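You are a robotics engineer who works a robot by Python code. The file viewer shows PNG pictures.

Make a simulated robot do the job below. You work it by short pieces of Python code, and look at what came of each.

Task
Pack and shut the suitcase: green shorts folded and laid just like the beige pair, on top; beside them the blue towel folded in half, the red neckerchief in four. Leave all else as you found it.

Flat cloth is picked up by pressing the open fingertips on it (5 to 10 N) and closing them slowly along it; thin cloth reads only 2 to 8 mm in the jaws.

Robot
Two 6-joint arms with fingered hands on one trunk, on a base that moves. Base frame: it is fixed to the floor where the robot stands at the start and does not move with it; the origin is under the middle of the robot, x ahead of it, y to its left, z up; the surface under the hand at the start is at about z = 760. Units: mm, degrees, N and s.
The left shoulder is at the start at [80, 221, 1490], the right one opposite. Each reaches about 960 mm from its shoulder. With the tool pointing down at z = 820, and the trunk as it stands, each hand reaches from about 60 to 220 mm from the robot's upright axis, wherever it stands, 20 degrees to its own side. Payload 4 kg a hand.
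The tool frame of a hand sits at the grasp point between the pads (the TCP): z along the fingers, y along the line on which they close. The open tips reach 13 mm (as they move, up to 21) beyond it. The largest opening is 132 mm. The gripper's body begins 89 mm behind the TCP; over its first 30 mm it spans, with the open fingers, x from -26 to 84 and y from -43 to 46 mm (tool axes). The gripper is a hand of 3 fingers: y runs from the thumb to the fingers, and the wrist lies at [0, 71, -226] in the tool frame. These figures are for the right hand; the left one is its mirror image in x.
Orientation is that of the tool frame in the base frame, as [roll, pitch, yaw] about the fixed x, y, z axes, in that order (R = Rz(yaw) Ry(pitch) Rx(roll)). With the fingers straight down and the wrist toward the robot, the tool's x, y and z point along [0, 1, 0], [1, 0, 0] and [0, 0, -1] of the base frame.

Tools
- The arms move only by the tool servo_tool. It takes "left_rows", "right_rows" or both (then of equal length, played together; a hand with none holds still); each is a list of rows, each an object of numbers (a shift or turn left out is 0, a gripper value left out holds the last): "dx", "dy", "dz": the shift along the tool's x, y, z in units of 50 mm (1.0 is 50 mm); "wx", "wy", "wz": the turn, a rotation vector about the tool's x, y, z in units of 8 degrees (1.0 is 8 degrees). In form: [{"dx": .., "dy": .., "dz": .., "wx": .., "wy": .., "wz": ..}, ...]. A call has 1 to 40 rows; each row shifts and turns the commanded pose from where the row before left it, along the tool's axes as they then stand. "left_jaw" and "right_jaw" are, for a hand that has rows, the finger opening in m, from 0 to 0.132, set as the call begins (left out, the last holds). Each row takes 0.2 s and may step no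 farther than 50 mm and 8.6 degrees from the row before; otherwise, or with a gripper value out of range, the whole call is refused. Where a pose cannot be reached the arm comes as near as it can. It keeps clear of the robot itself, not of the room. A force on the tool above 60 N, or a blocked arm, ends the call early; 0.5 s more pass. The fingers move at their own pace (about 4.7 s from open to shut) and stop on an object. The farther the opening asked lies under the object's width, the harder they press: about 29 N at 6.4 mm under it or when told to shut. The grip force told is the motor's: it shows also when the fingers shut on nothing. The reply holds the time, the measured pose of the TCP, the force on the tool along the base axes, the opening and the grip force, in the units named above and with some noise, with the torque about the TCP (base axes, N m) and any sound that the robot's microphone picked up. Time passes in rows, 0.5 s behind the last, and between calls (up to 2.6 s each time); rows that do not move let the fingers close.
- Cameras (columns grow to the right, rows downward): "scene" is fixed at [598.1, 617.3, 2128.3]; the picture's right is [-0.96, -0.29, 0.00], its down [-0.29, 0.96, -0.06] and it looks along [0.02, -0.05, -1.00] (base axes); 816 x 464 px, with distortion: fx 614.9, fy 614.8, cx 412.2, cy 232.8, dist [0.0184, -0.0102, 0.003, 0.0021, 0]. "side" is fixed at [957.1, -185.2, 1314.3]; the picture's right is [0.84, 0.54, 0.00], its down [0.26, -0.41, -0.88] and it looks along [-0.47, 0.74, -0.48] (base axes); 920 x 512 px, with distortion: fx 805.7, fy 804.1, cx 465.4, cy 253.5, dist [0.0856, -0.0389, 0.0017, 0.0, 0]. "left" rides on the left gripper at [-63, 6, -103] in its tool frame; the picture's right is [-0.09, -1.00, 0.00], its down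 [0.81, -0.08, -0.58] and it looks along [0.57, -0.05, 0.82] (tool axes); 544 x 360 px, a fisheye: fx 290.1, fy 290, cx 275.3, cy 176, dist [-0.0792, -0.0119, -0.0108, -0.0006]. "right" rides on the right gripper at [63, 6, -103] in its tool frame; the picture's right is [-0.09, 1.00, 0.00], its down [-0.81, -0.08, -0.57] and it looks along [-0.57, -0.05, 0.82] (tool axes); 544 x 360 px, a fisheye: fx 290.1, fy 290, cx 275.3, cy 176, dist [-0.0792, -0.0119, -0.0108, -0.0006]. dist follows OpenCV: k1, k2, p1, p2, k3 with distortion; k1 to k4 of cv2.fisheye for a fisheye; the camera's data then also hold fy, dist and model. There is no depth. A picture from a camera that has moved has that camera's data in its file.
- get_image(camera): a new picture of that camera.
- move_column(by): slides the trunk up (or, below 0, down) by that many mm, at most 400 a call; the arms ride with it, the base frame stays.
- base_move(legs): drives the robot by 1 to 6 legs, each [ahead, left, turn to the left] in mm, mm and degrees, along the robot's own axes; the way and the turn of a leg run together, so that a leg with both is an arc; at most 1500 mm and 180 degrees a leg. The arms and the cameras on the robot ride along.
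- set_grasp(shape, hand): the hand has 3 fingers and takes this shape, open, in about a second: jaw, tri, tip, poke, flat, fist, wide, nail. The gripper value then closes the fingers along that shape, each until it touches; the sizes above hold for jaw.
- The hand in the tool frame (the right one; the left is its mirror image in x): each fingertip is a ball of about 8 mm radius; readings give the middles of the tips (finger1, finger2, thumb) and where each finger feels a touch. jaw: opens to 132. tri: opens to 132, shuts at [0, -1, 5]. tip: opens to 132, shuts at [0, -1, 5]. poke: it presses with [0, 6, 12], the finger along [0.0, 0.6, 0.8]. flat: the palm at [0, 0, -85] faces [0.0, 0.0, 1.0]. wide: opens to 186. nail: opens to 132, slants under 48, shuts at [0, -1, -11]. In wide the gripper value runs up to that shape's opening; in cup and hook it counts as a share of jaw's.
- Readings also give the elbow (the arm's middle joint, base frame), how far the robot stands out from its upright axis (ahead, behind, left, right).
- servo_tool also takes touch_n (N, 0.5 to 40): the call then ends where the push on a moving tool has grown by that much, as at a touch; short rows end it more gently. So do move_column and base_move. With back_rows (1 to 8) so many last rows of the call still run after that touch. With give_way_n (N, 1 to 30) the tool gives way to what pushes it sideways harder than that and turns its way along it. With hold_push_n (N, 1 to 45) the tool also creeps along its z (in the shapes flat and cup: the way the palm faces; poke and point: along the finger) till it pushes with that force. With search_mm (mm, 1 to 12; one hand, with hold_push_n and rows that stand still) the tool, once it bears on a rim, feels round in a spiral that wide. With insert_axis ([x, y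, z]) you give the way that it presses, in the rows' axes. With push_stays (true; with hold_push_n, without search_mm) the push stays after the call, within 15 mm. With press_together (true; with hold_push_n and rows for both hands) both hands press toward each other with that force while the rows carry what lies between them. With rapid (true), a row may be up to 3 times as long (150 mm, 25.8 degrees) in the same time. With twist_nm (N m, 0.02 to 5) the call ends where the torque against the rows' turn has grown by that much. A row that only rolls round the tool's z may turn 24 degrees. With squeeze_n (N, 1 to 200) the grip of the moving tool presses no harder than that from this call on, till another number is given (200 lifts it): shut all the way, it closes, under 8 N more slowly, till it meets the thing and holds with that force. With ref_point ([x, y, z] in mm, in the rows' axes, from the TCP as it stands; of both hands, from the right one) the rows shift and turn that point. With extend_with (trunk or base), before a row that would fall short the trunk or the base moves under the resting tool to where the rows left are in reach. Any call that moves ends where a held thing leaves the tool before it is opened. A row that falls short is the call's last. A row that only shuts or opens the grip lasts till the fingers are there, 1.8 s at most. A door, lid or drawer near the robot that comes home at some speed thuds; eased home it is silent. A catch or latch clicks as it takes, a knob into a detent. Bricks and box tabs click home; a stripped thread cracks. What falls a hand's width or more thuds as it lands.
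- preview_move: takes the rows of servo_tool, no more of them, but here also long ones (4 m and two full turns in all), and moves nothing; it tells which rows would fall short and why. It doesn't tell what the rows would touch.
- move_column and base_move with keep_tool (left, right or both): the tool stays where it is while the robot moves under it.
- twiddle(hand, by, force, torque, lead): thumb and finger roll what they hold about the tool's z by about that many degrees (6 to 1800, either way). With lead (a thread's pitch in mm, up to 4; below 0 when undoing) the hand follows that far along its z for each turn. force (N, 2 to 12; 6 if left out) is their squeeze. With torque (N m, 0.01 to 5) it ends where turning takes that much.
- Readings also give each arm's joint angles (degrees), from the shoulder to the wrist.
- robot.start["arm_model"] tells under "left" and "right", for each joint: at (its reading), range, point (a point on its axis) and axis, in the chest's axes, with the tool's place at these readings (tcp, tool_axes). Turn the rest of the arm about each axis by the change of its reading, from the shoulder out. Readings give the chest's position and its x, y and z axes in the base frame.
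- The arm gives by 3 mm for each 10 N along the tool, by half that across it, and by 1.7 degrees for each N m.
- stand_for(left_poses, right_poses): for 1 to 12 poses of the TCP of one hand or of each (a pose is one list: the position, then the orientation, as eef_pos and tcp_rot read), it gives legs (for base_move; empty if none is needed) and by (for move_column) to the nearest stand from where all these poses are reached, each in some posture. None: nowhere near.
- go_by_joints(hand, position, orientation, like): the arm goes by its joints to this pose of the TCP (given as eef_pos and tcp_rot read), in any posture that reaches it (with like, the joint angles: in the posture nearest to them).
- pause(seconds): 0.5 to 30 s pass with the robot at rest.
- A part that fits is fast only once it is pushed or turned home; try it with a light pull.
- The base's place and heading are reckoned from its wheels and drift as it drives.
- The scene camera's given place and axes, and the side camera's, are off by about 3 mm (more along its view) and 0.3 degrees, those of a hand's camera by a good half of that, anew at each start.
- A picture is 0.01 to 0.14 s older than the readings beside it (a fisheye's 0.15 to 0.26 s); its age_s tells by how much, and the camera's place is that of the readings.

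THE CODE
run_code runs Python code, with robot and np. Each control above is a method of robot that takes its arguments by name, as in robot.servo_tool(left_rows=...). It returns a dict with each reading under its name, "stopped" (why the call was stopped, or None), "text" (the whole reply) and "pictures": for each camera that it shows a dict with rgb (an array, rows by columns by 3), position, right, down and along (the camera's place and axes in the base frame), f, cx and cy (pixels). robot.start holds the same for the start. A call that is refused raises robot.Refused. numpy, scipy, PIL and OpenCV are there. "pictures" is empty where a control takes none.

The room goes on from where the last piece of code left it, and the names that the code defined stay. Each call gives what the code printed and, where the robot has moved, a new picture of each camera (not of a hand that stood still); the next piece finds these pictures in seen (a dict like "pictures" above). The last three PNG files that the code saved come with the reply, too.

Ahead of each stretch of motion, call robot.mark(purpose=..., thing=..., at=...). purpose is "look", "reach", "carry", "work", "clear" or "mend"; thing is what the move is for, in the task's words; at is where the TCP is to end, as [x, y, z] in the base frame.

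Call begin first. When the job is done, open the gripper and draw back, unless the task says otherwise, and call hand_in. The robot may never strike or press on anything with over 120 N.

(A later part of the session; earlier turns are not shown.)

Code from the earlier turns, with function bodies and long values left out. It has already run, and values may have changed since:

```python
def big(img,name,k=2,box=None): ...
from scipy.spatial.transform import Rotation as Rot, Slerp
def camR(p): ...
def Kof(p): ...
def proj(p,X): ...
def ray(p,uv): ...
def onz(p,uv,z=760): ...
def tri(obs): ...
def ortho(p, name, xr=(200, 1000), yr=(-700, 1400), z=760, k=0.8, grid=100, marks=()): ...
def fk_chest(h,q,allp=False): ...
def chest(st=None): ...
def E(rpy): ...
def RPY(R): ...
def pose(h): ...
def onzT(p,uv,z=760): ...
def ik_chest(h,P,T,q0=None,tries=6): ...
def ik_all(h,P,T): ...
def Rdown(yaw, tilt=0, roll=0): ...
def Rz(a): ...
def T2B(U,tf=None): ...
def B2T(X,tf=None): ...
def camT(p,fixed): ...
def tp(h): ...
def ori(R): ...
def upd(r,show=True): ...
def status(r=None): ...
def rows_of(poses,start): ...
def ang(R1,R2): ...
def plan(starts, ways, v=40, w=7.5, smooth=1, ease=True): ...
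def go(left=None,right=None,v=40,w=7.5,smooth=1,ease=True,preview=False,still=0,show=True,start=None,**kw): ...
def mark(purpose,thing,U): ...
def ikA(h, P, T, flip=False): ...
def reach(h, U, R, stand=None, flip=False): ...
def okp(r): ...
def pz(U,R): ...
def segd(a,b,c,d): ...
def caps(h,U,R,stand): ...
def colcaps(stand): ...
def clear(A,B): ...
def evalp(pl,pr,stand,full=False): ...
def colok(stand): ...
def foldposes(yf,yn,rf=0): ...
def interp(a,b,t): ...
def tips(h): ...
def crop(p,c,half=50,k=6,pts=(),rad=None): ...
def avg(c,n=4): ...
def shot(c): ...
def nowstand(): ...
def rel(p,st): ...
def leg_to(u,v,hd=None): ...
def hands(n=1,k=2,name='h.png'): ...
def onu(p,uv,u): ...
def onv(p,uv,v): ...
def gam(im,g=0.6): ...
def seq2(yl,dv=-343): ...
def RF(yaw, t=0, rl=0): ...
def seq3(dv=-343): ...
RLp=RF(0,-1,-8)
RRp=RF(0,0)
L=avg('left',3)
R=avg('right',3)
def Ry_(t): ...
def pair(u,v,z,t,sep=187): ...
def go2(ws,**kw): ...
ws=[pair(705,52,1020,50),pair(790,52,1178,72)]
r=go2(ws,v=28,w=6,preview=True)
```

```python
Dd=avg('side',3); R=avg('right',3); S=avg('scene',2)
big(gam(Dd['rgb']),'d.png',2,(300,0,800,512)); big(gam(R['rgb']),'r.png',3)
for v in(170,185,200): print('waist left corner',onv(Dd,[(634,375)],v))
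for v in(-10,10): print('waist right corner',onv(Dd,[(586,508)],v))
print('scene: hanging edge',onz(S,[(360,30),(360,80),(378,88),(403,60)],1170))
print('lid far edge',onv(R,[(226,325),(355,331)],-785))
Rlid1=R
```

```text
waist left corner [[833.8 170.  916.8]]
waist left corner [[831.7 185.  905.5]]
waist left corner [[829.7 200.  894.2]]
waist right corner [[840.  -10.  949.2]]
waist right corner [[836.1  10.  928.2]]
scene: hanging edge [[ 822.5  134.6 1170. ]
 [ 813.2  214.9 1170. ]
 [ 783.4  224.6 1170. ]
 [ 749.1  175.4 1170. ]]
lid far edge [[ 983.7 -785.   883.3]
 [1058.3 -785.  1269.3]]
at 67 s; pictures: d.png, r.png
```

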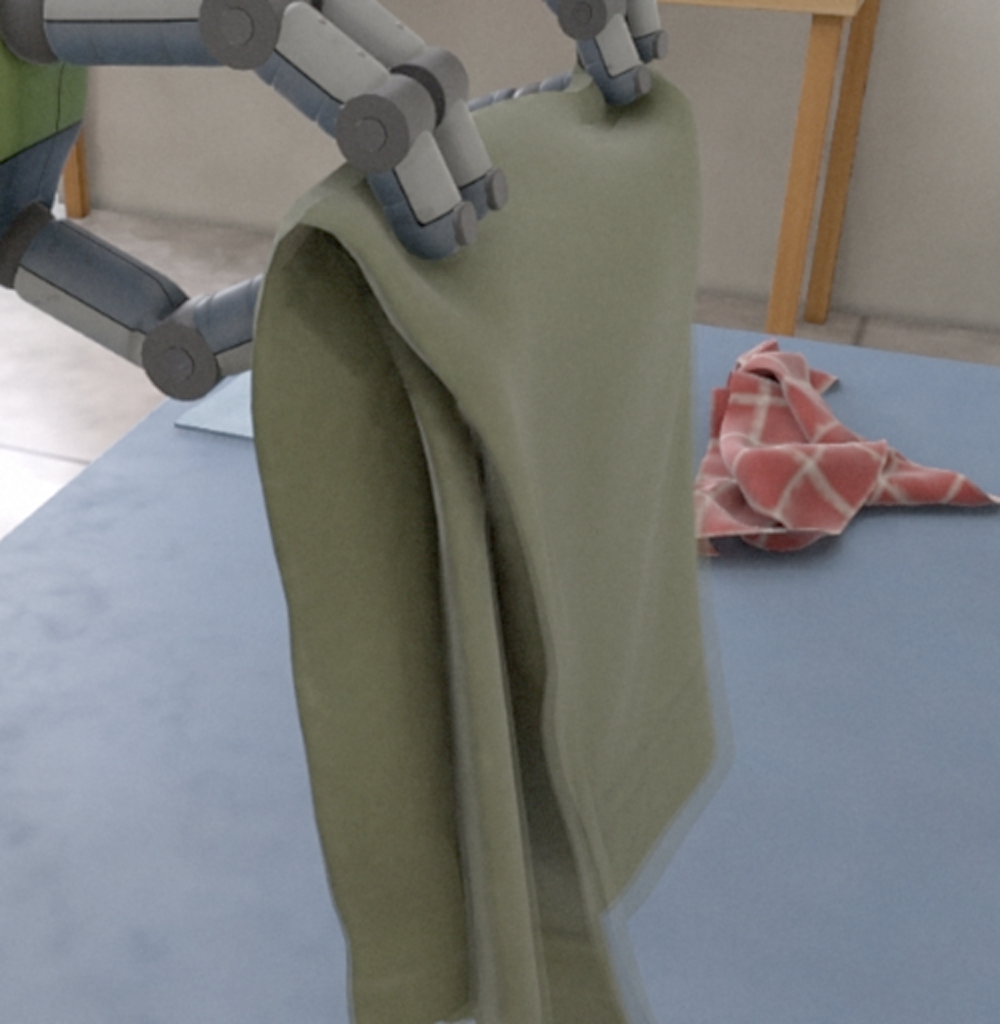

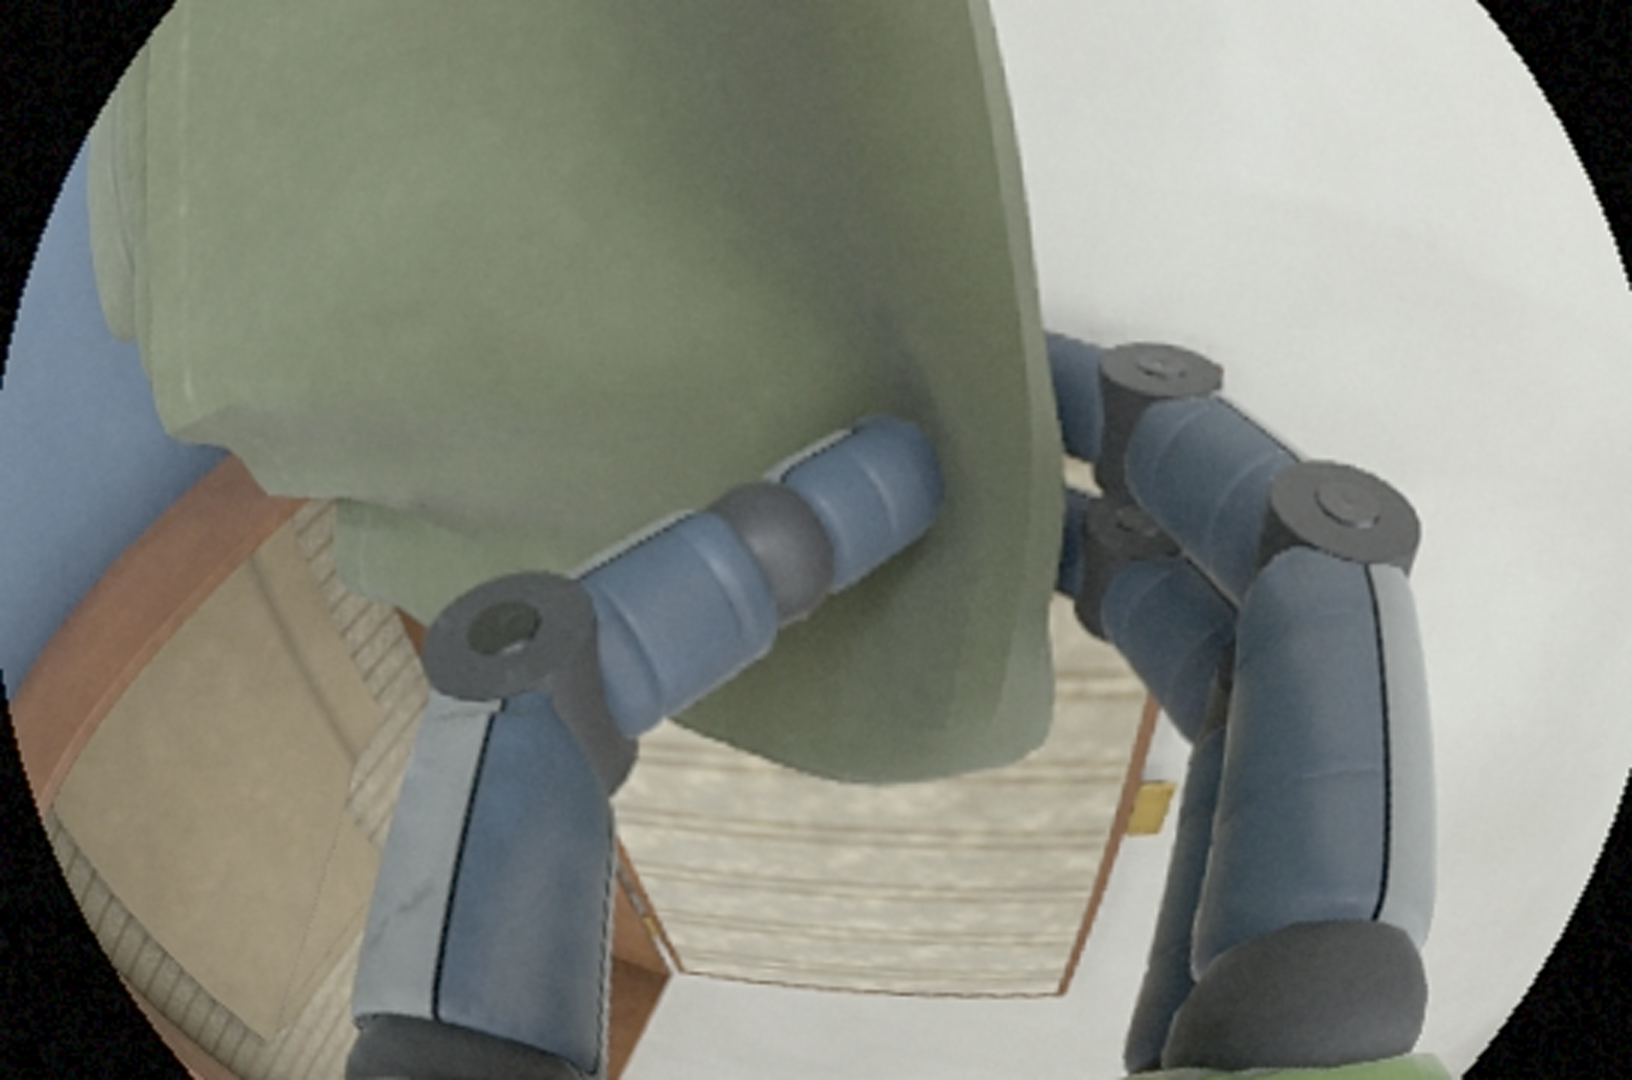

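```python
mark('carry','green shorts, over the beige pair',(790,-223,1178))
n=nowstand(); upd(robot.base_move(legs=[leg_to(n[0],n[1]-368)]))
L=avg('left',2); R=avg('right',2)
L['rgb']=gam(L['rgb']); R['rgb']=gam(R['rgb'])
ortho(L,'o1.png',xr=(550,1050),yr=(-500,-50),z=783,k=2,grid=50)
ortho(R,'o2.png',xr=(550,1050),yr=(-800,-250),z=783,k=2,grid=50)
```

```text
left [ 787.7 -227.7 1177.7] yaw,z -1.7 [ 0.94 -0.14 -0.33] F [1.0, -2.6, -0.5] w 2.4 gf 28.8 q [-15, -14, 0, 130, -2, -85, 8]
  right [ 788.1 -413.7 1178. ] yaw,z -0.0 [ 0.95  0.01 -0.31] F [0.4, 3.6, -2.1] w 13.6 gf 28.7 q [-31, -9, 0, 125, -15, -88, 26]
  t 69.1 base [ 250.9 -343.3] -0.4 chest z 1574.3
at 70 s; pictures: scene, right, left, side, o1.png, o2.png
```

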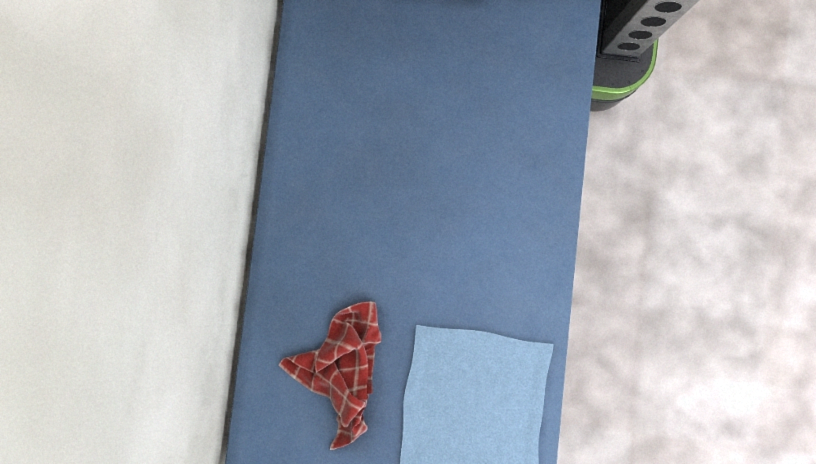

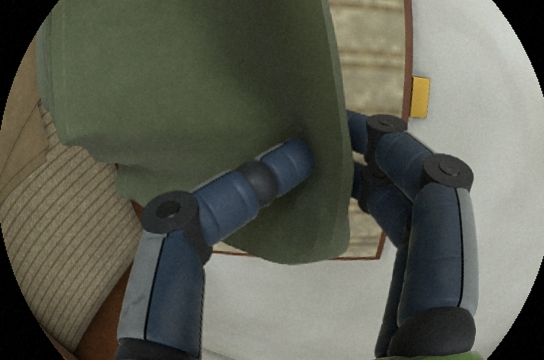

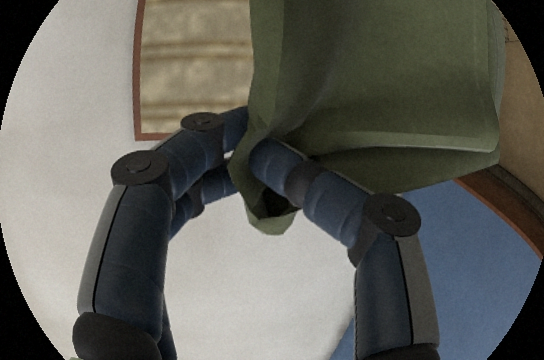

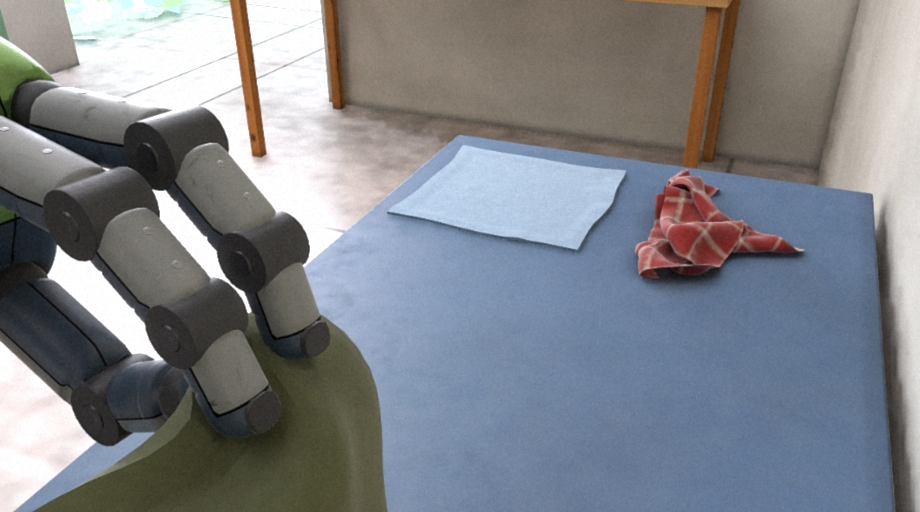

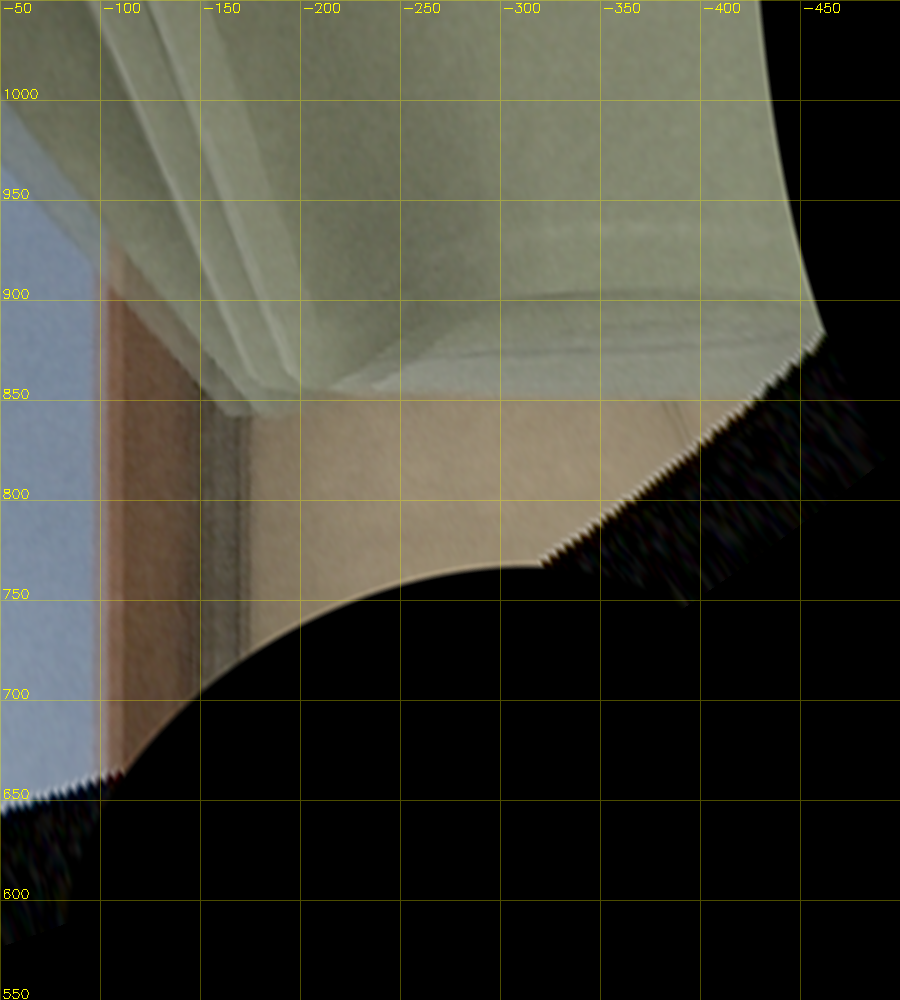

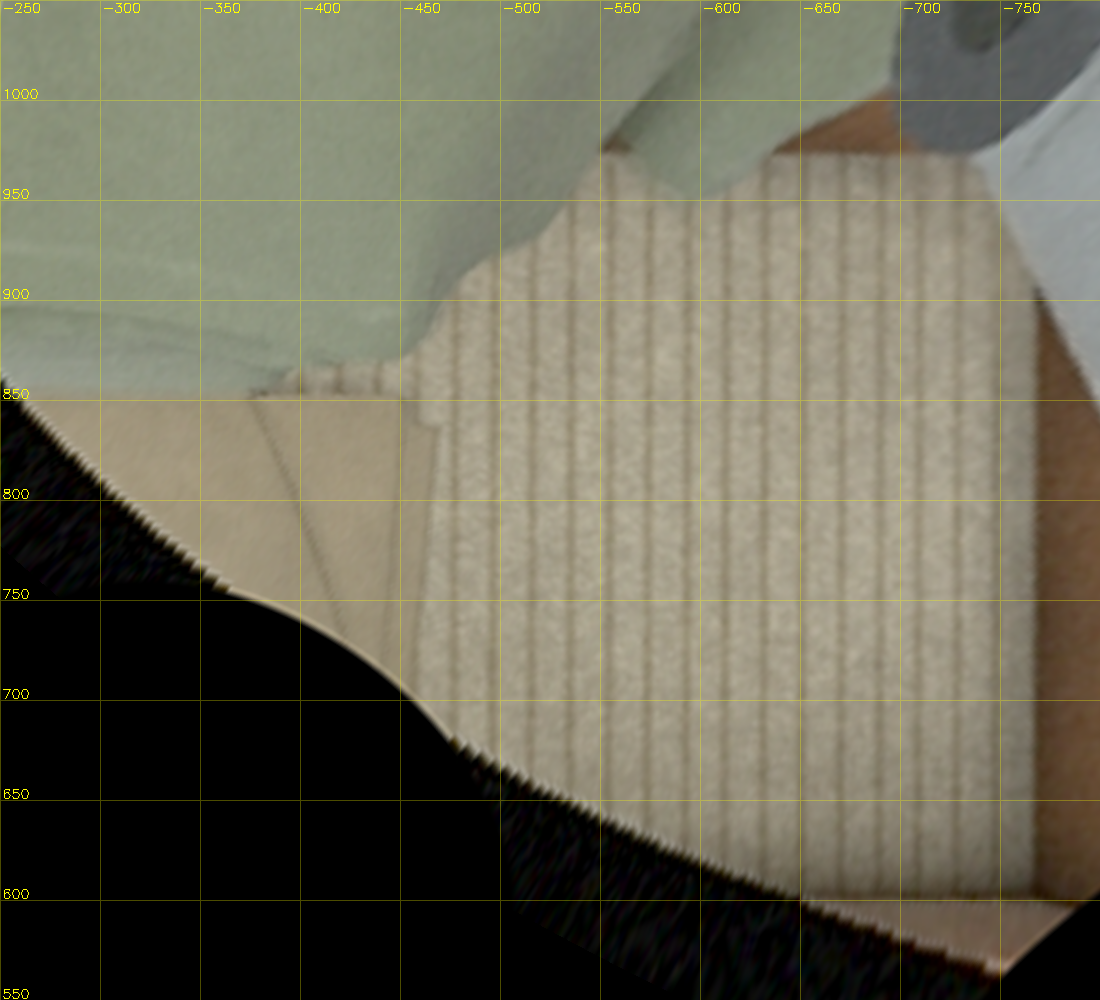

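```python
vc=-320
ws=[pair(870,vc,1140,66,186),pair(908,vc,1080,58,186),pair(893,vc,1045,53,186),pair(797,vc,950,37,186),pair(724,vc,872,19,186),pair(684,vc,816,4,186)]
r=go2(ws,v=20,w=5,preview=True)
mark('carry','green shorts, onto the beige pair',(684,-227,816))
if okp(r): go2(ws[:4],v=18,w=5)
```

```text
27 rows: every row is in reach
left fingertips at the last pose, as now bent (base frame): [[728.0, -105.0, 810.0], [729.0, -80.0, 811.0], [715.0, -94.0, 815.0]]
right fingertips at the last pose, as now bent (base frame): [[771.0, -261.0, 813.0], [775.0, -285.0, 813.0], [753.0, -277.0, 819.0]]
  left [ 797.1 -225.3  949.4] yaw,z 0.2 [ 0.59 -0.14 -0.8 ] F [0.2, -0.9, 0.4] w 2.1 gf 29.3 q [-10, 2, 0, 90, 7, -94, 6]
  right [ 796.6 -410.5  950.5] yaw,z 0.3 [ 0.6 -0.  -0.8] F [-0.3, 2.8, -0.4] w 12.2 gf 29.0 q [-22, 5, 0, 86, 1, -94, 22]
   > left joints allow a turn about the tool's z of: [180.0, -170.0]
   > right joints allow a turn about the tool's z of: [140.0, -200.0]
  t 76.1 base [ 251.  -343.5] -0.4 chest z 1574.3
at 76 s; pictures: scene, right, left, side
```

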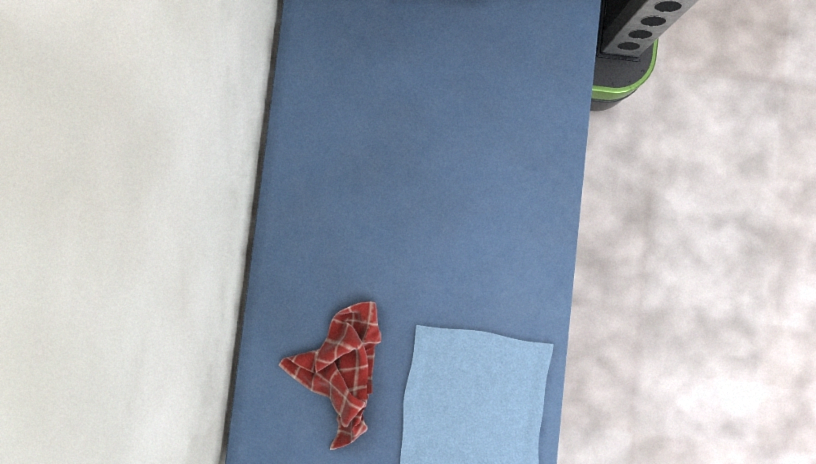

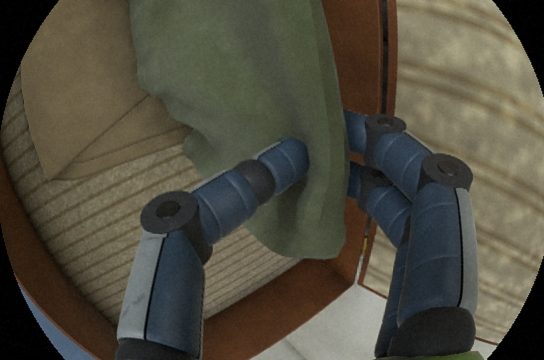

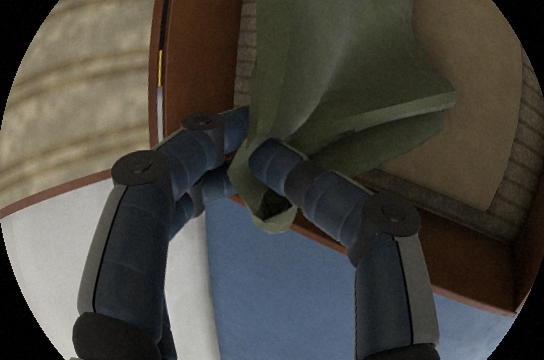

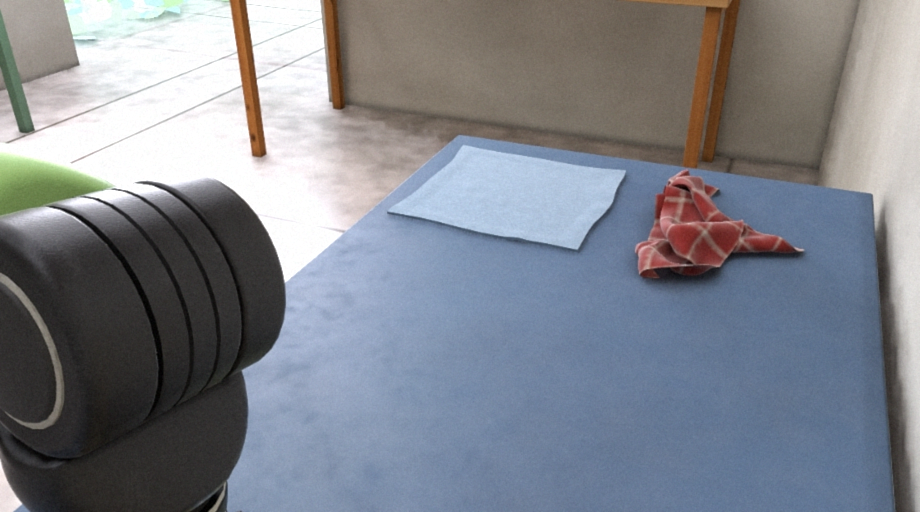

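```python
L=avg('left',2); R=avg('right',2); big(gam(L['rgb']),'l.png',3); big(gam(R['rgb']),'r.png',3)
print(L['position'],R['position'])
for z in(785,800,820): print(z,onz(L,[(455,97),(445,128),(413,10),(414,55)],z)[:,:2].tolist(),onz(R,[(130,5),(140,88),(192,128),(185,152)],z)[:,:2].tolist())
```

```text
[ 737.37718708 -274.01754318 1042.        ] [ 739.37394717 -346.5221151  1035.1       ]
785 [[730.4, -260.3], [733.8, -230.2], [778.8, -330.0], [774.4, -285.9]] [[779.9, -318.5], [776.1, -398.4], [815.9, -454.9], [802.7, -476.2]]
800 [[730.8, -261.1], [734.0, -232.7], [776.4, -326.7], [772.3, -285.2]] [[777.4, -320.1], [773.9, -395.3], [811.3, -448.4], [798.9, -468.4]]
820 [[731.3, -262.2], [734.3, -236.1], [773.2, -322.4], [769.4, -284.3]] [[774.2, -322.4], [770.9, -391.1], [805.2, -439.7], [793.8, -458.0]]
at 76 s; pictures: l.png, r.png
```

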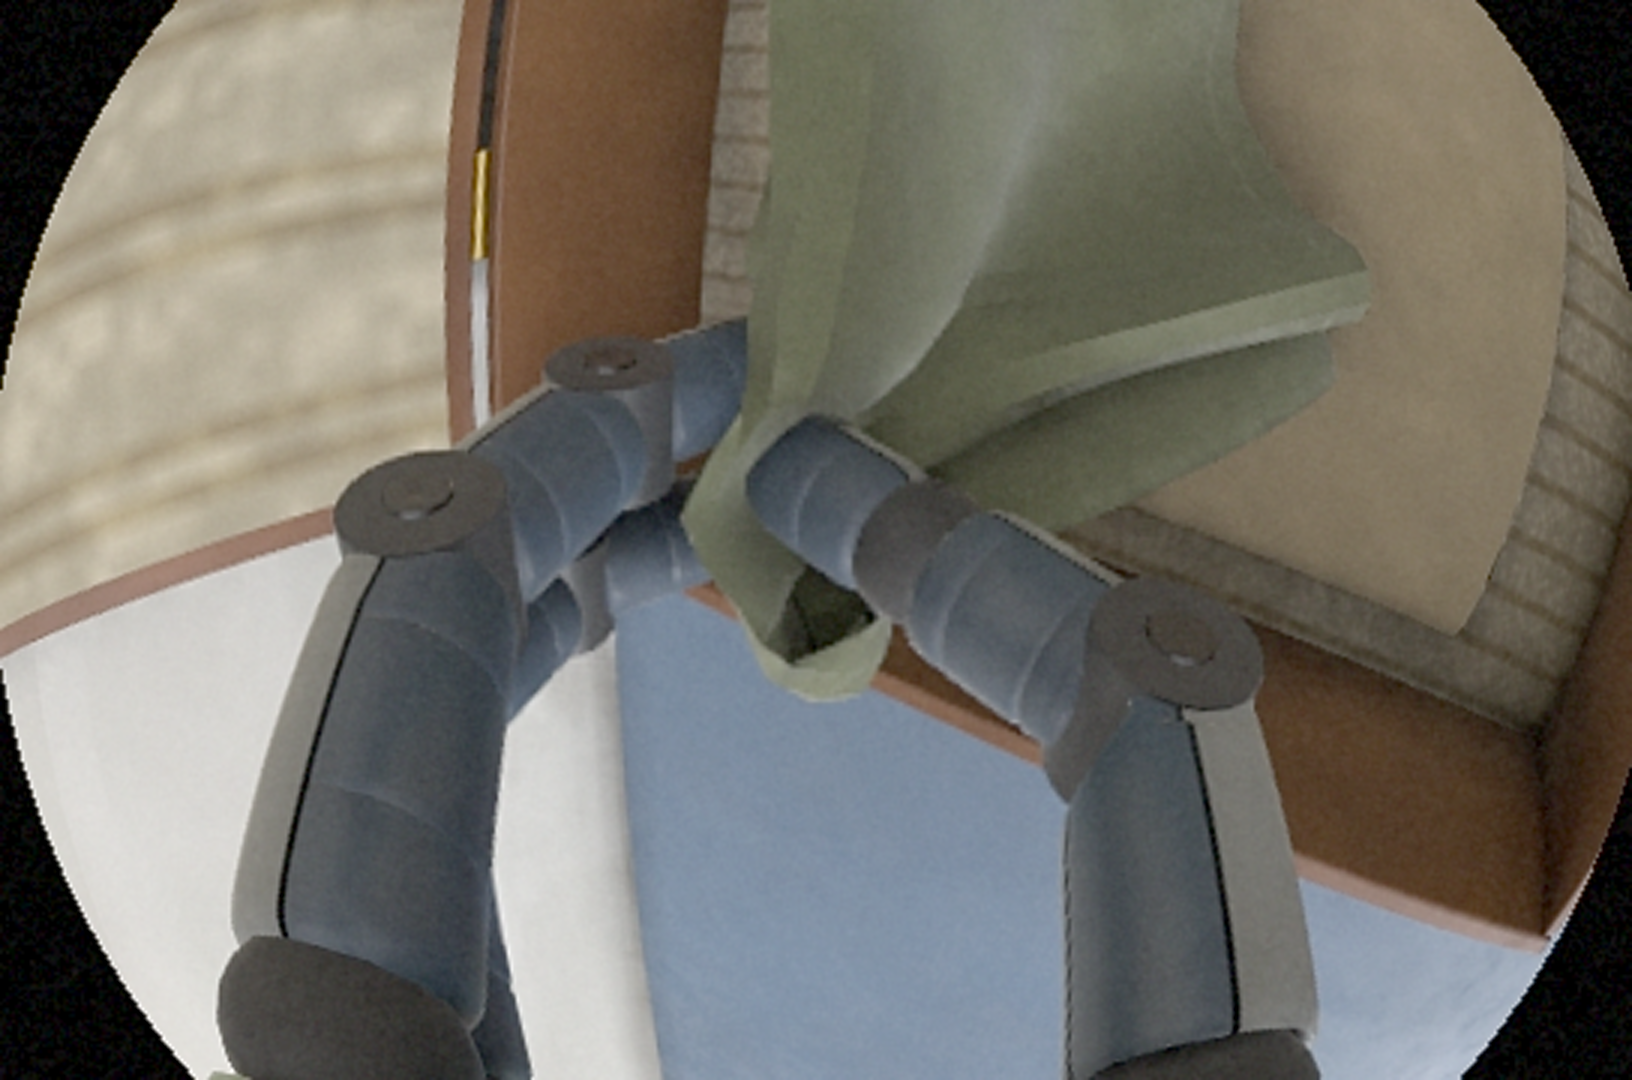

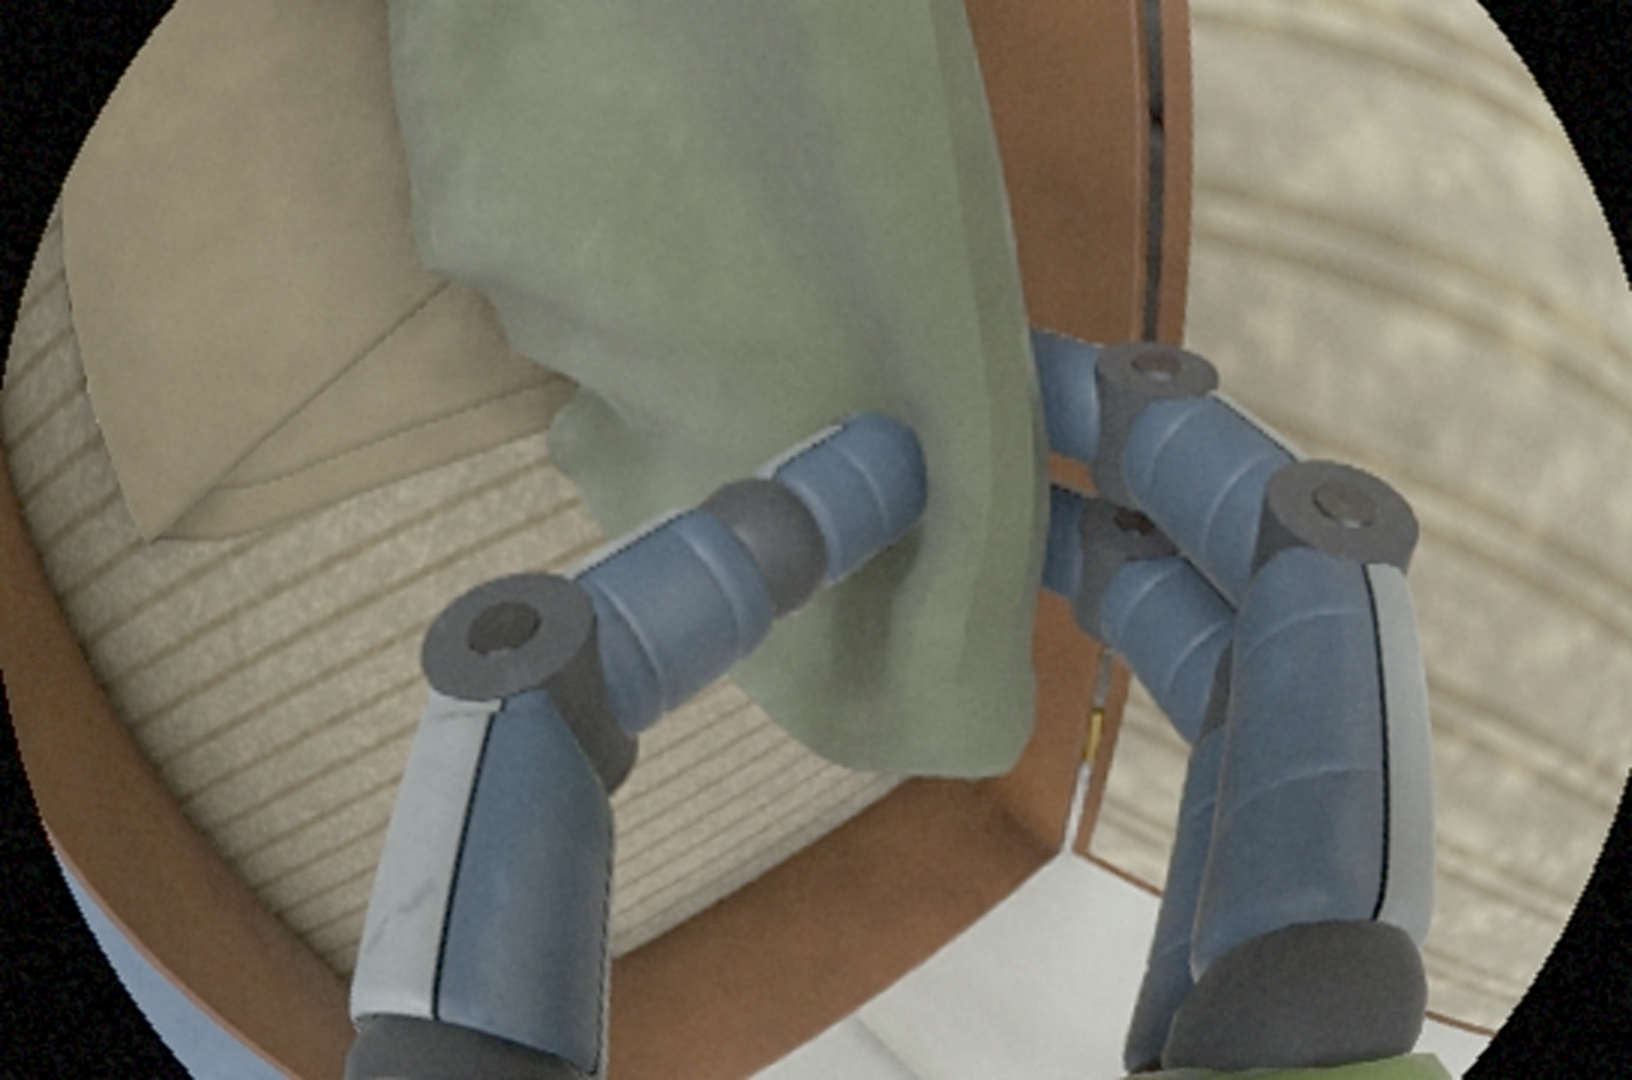

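```python
mark('mend','green shorts, let the legs hang free and trail',(810,-227,985))
ws=[pair(850,vc,1020,54,186),pair(928,vc,1070,62,186),pair(922,vc,1045,62,186),pair(862,vc,1015,58,186),pair(815,vc,992,55,186)]
go2(ws,v=18,w=5,smooth=0.7)
L=avg('left',2); R=avg('right',2); big(gam(L['rgb']),'l.png',3); big(gam(R['rgb']),'r.png',3)
```

```text
left [ 816.2 -226.5  992.5] yaw,z -0.8 [ 0.8  -0.14 -0.59] F [0.4, -2.3, -1.1] w 1.8 gf 28.8 q [-12, -5, 0, 99, 3, -80, 6]
  right [ 816.2 -412.4  991.8] yaw,z 0.0 [ 0.82 -0.   -0.58] F [0.4, 3.3, -1.5] w 12.6 gf 28.7 q [-24, -2, 0, 95, -6, -80, 24]
   > left joints allow a turn about the tool's z of: [180.0, -160.0]
   > right joints allow a turn about the tool's z of: [120.0, -210.0]
  t 80.8 base [ 251.  -343.5] -0.4 chest z 1574.3
at 81 s; pictures: scene, right, left, side, l.png, r.png
```

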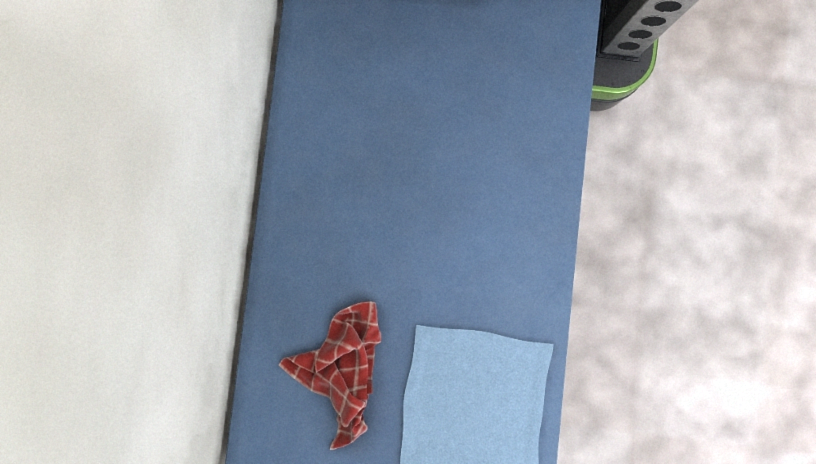

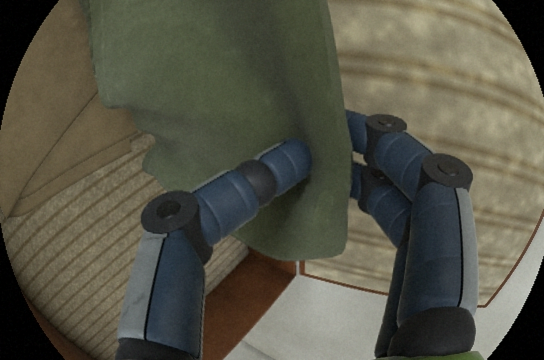

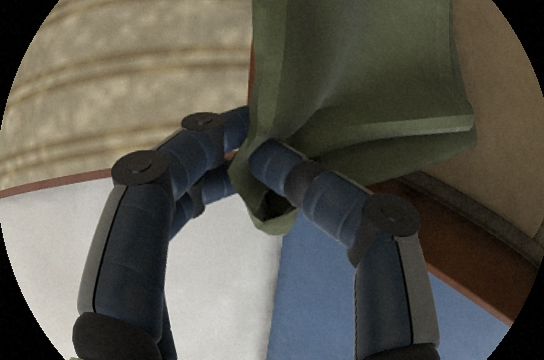

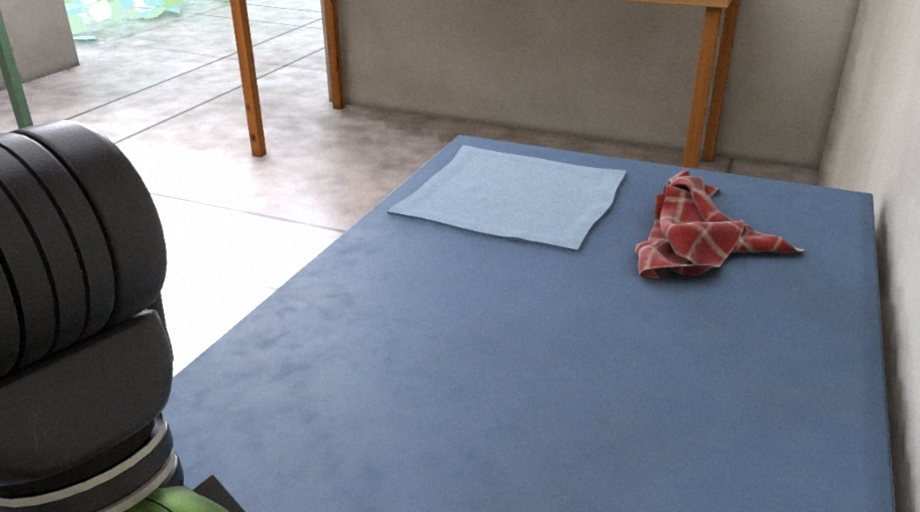

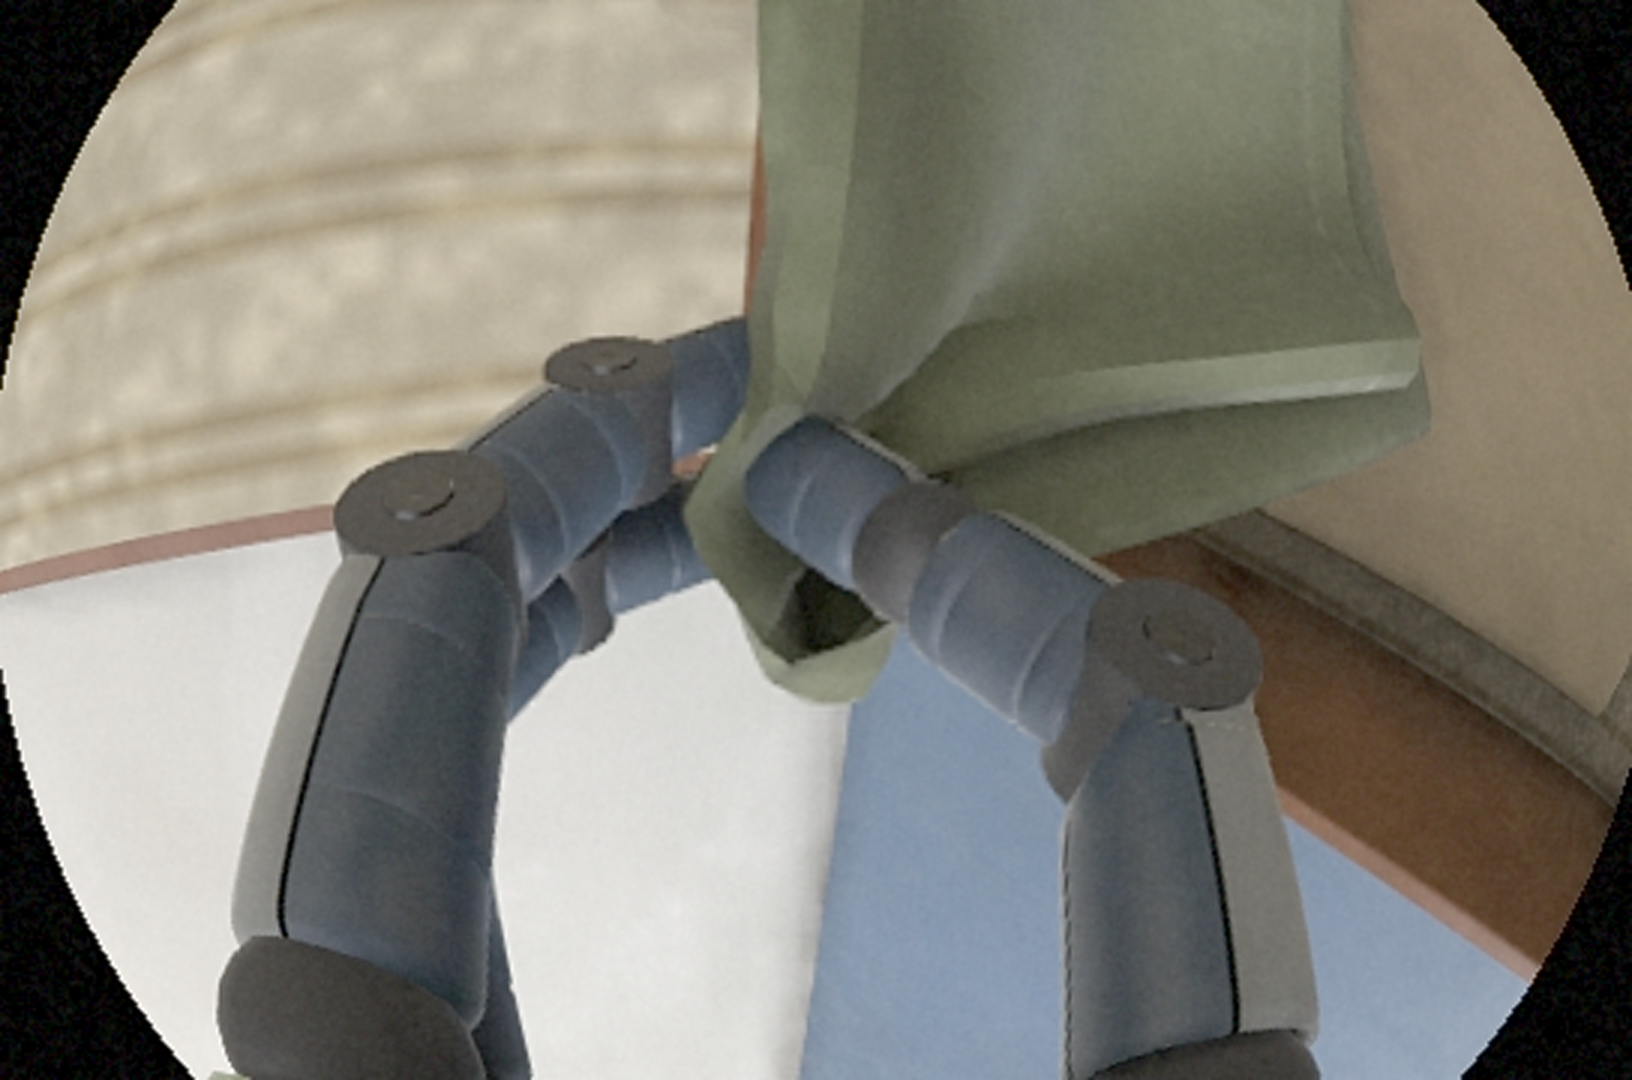

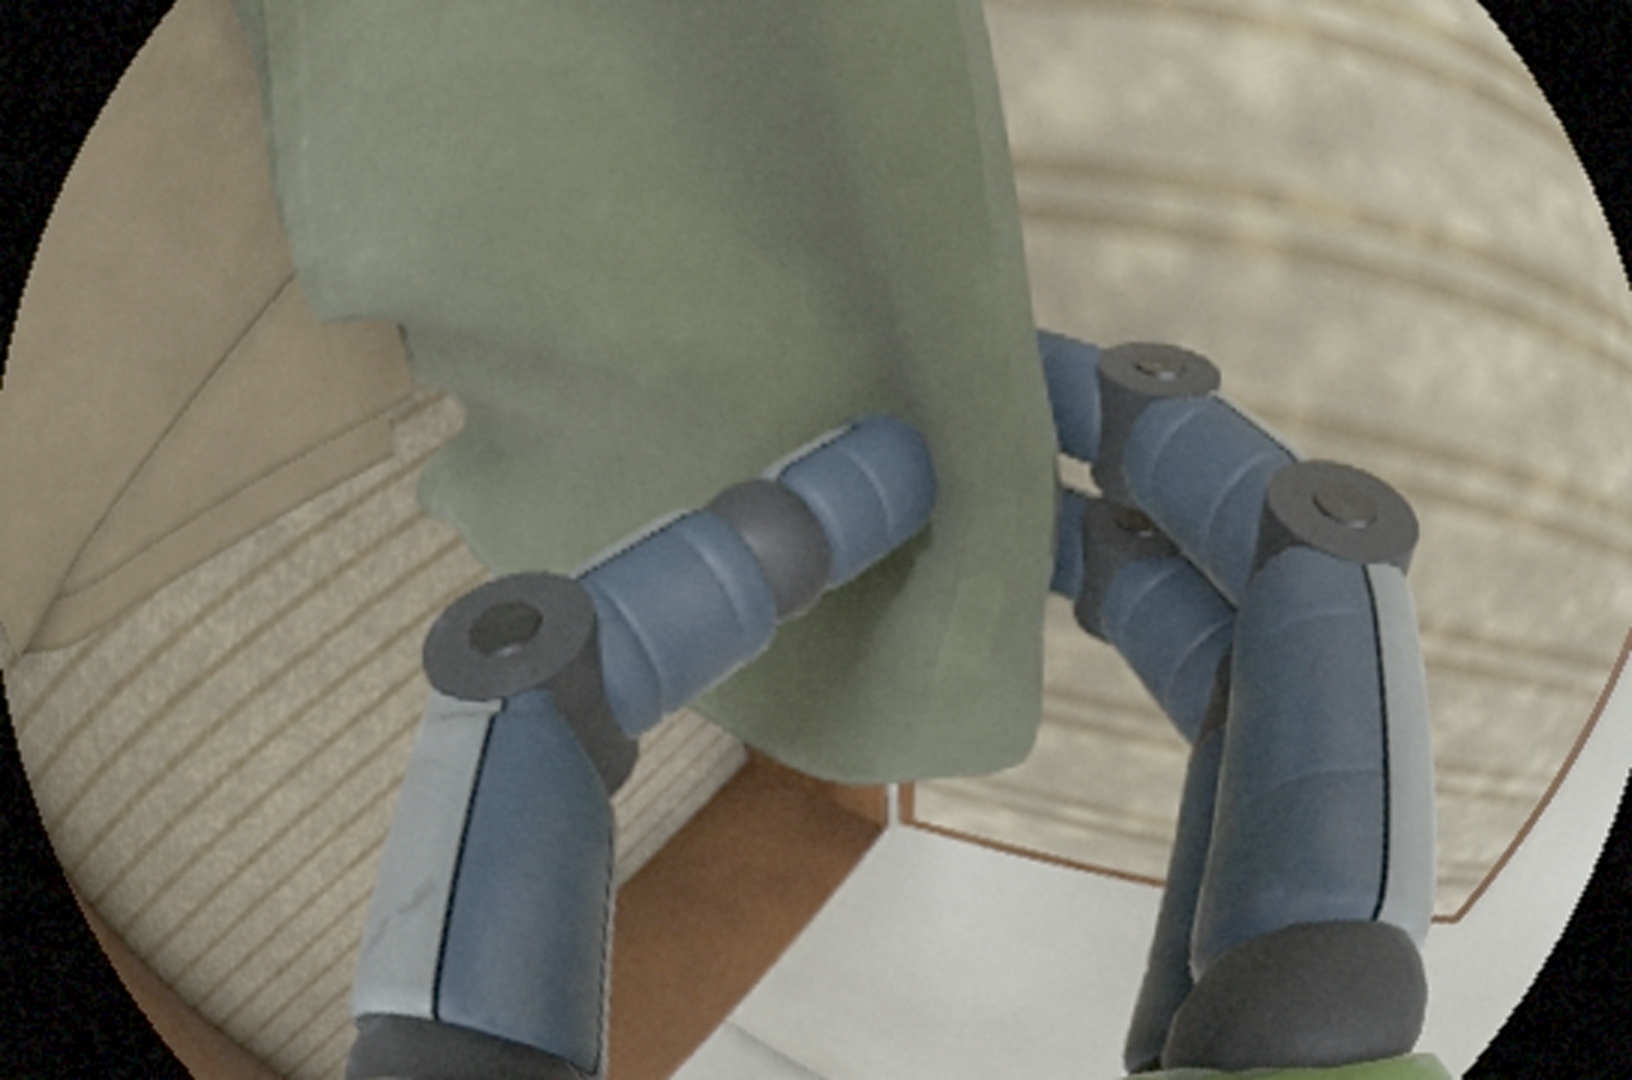

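```python
print(L['position'],R['position'])
for z in(785,800,820,840): print(z,'L',onz(L,[(473,120),(476,140),(449,50),(451,5)],z)[:,:2].tolist(),'R',onz(R,[(90,30),(80,5),(103,105),(133,108),(140,165)],z)[:,:2].tolist())
```

```text
[ 731.60945782 -275.48154426 1062.1       ] [ 735.83017894 -348.60579135 1055.1       ]
785 L [[785.6, -243.1], [777.2, -226.0], [823.9, -303.3], [822.7, -356.4]] R [[823.2, -326.8], [813.2, -292.4], [821.1, -408.0], [853.3, -426.8], [840.3, -489.4]]
800 L [[782.7, -244.9], [774.7, -228.7], [818.9, -301.8], [817.8, -352.0]] R [[818.4, -328.1], [808.9, -295.5], [816.3, -404.7], [846.7, -422.5], [834.5, -481.6]]
820 L [[778.8, -247.2], [771.4, -232.3], [812.2, -299.8], [811.2, -346.2]] R [[811.9, -329.7], [803.2, -299.7], [810.0, -400.3], [838.0, -416.7], [826.8, -471.2]]
840 L [[774.9, -249.6], [768.2, -235.8], [805.6, -297.8], [804.6, -340.3]] R [[805.4, -331.3], [797.5, -303.9], [803.7, -395.9], [829.3, -410.9], [819.0, -460.7]]
at 81 s; pictures: none, as the robot has not moved
```

```python
ws=[pair(816,vc,1000,86,186)]
r=go2(ws,v=18,w=6,preview=True)
if okp(r):
    go2(ws,v=18,w=6)
    L=avg('left',2); R=avg('right',2); big(gam(L['rgb']),'l.png',3); big(gam(R['rgb']),'r.png',3)
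    L['rgb']=gam(L['rgb']); ortho(L,'o1.png',xr=(650,1000),yr=(-450,-100),z=805,k=2.5,grid=50)
```

```text
7 rows: every row is in reach
left fingertips at the last pose, as now bent (base frame): [[853.0, -84.0, 1011.0], [847.0, -60.0, 1016.0], [843.0, -73.0, 1000.0]]
right fingertips at the last pose, as now bent (base frame): [[882.0, -243.0, 1026.0], [886.0, -267.0, 1025.0], [877.0, -256.0, 1006.0]]
  left [ 815.7 -227.3  999.7] yaw,z -2.5 [ 0.99 -0.14 -0.09] F [0.8, -2.4, -0.8] w 0.3 gf 28.9 q [-15, -14, 0, 91, -9, -33, 14]
  right [ 815.2 -413.  1000.6] yaw,z 1.4 [ 1.   -0.   -0.07] F [0.5, 4.4, -2.3] w 12.6 gf 29.2 q [-30, -9, 0, 87, -33, -41, 48]
   > left joints allow a turn about the tool's z of: [170.0, -150.0]
   > right joints allow a turn about the tool's z of: [40.0, -190.0]
  t 84.0 base [ 251.  -343.5] -0.4 chest z 1574.3
at 84 s; pictures: scene, right, left, side, l.png, r.png, o1.png
```

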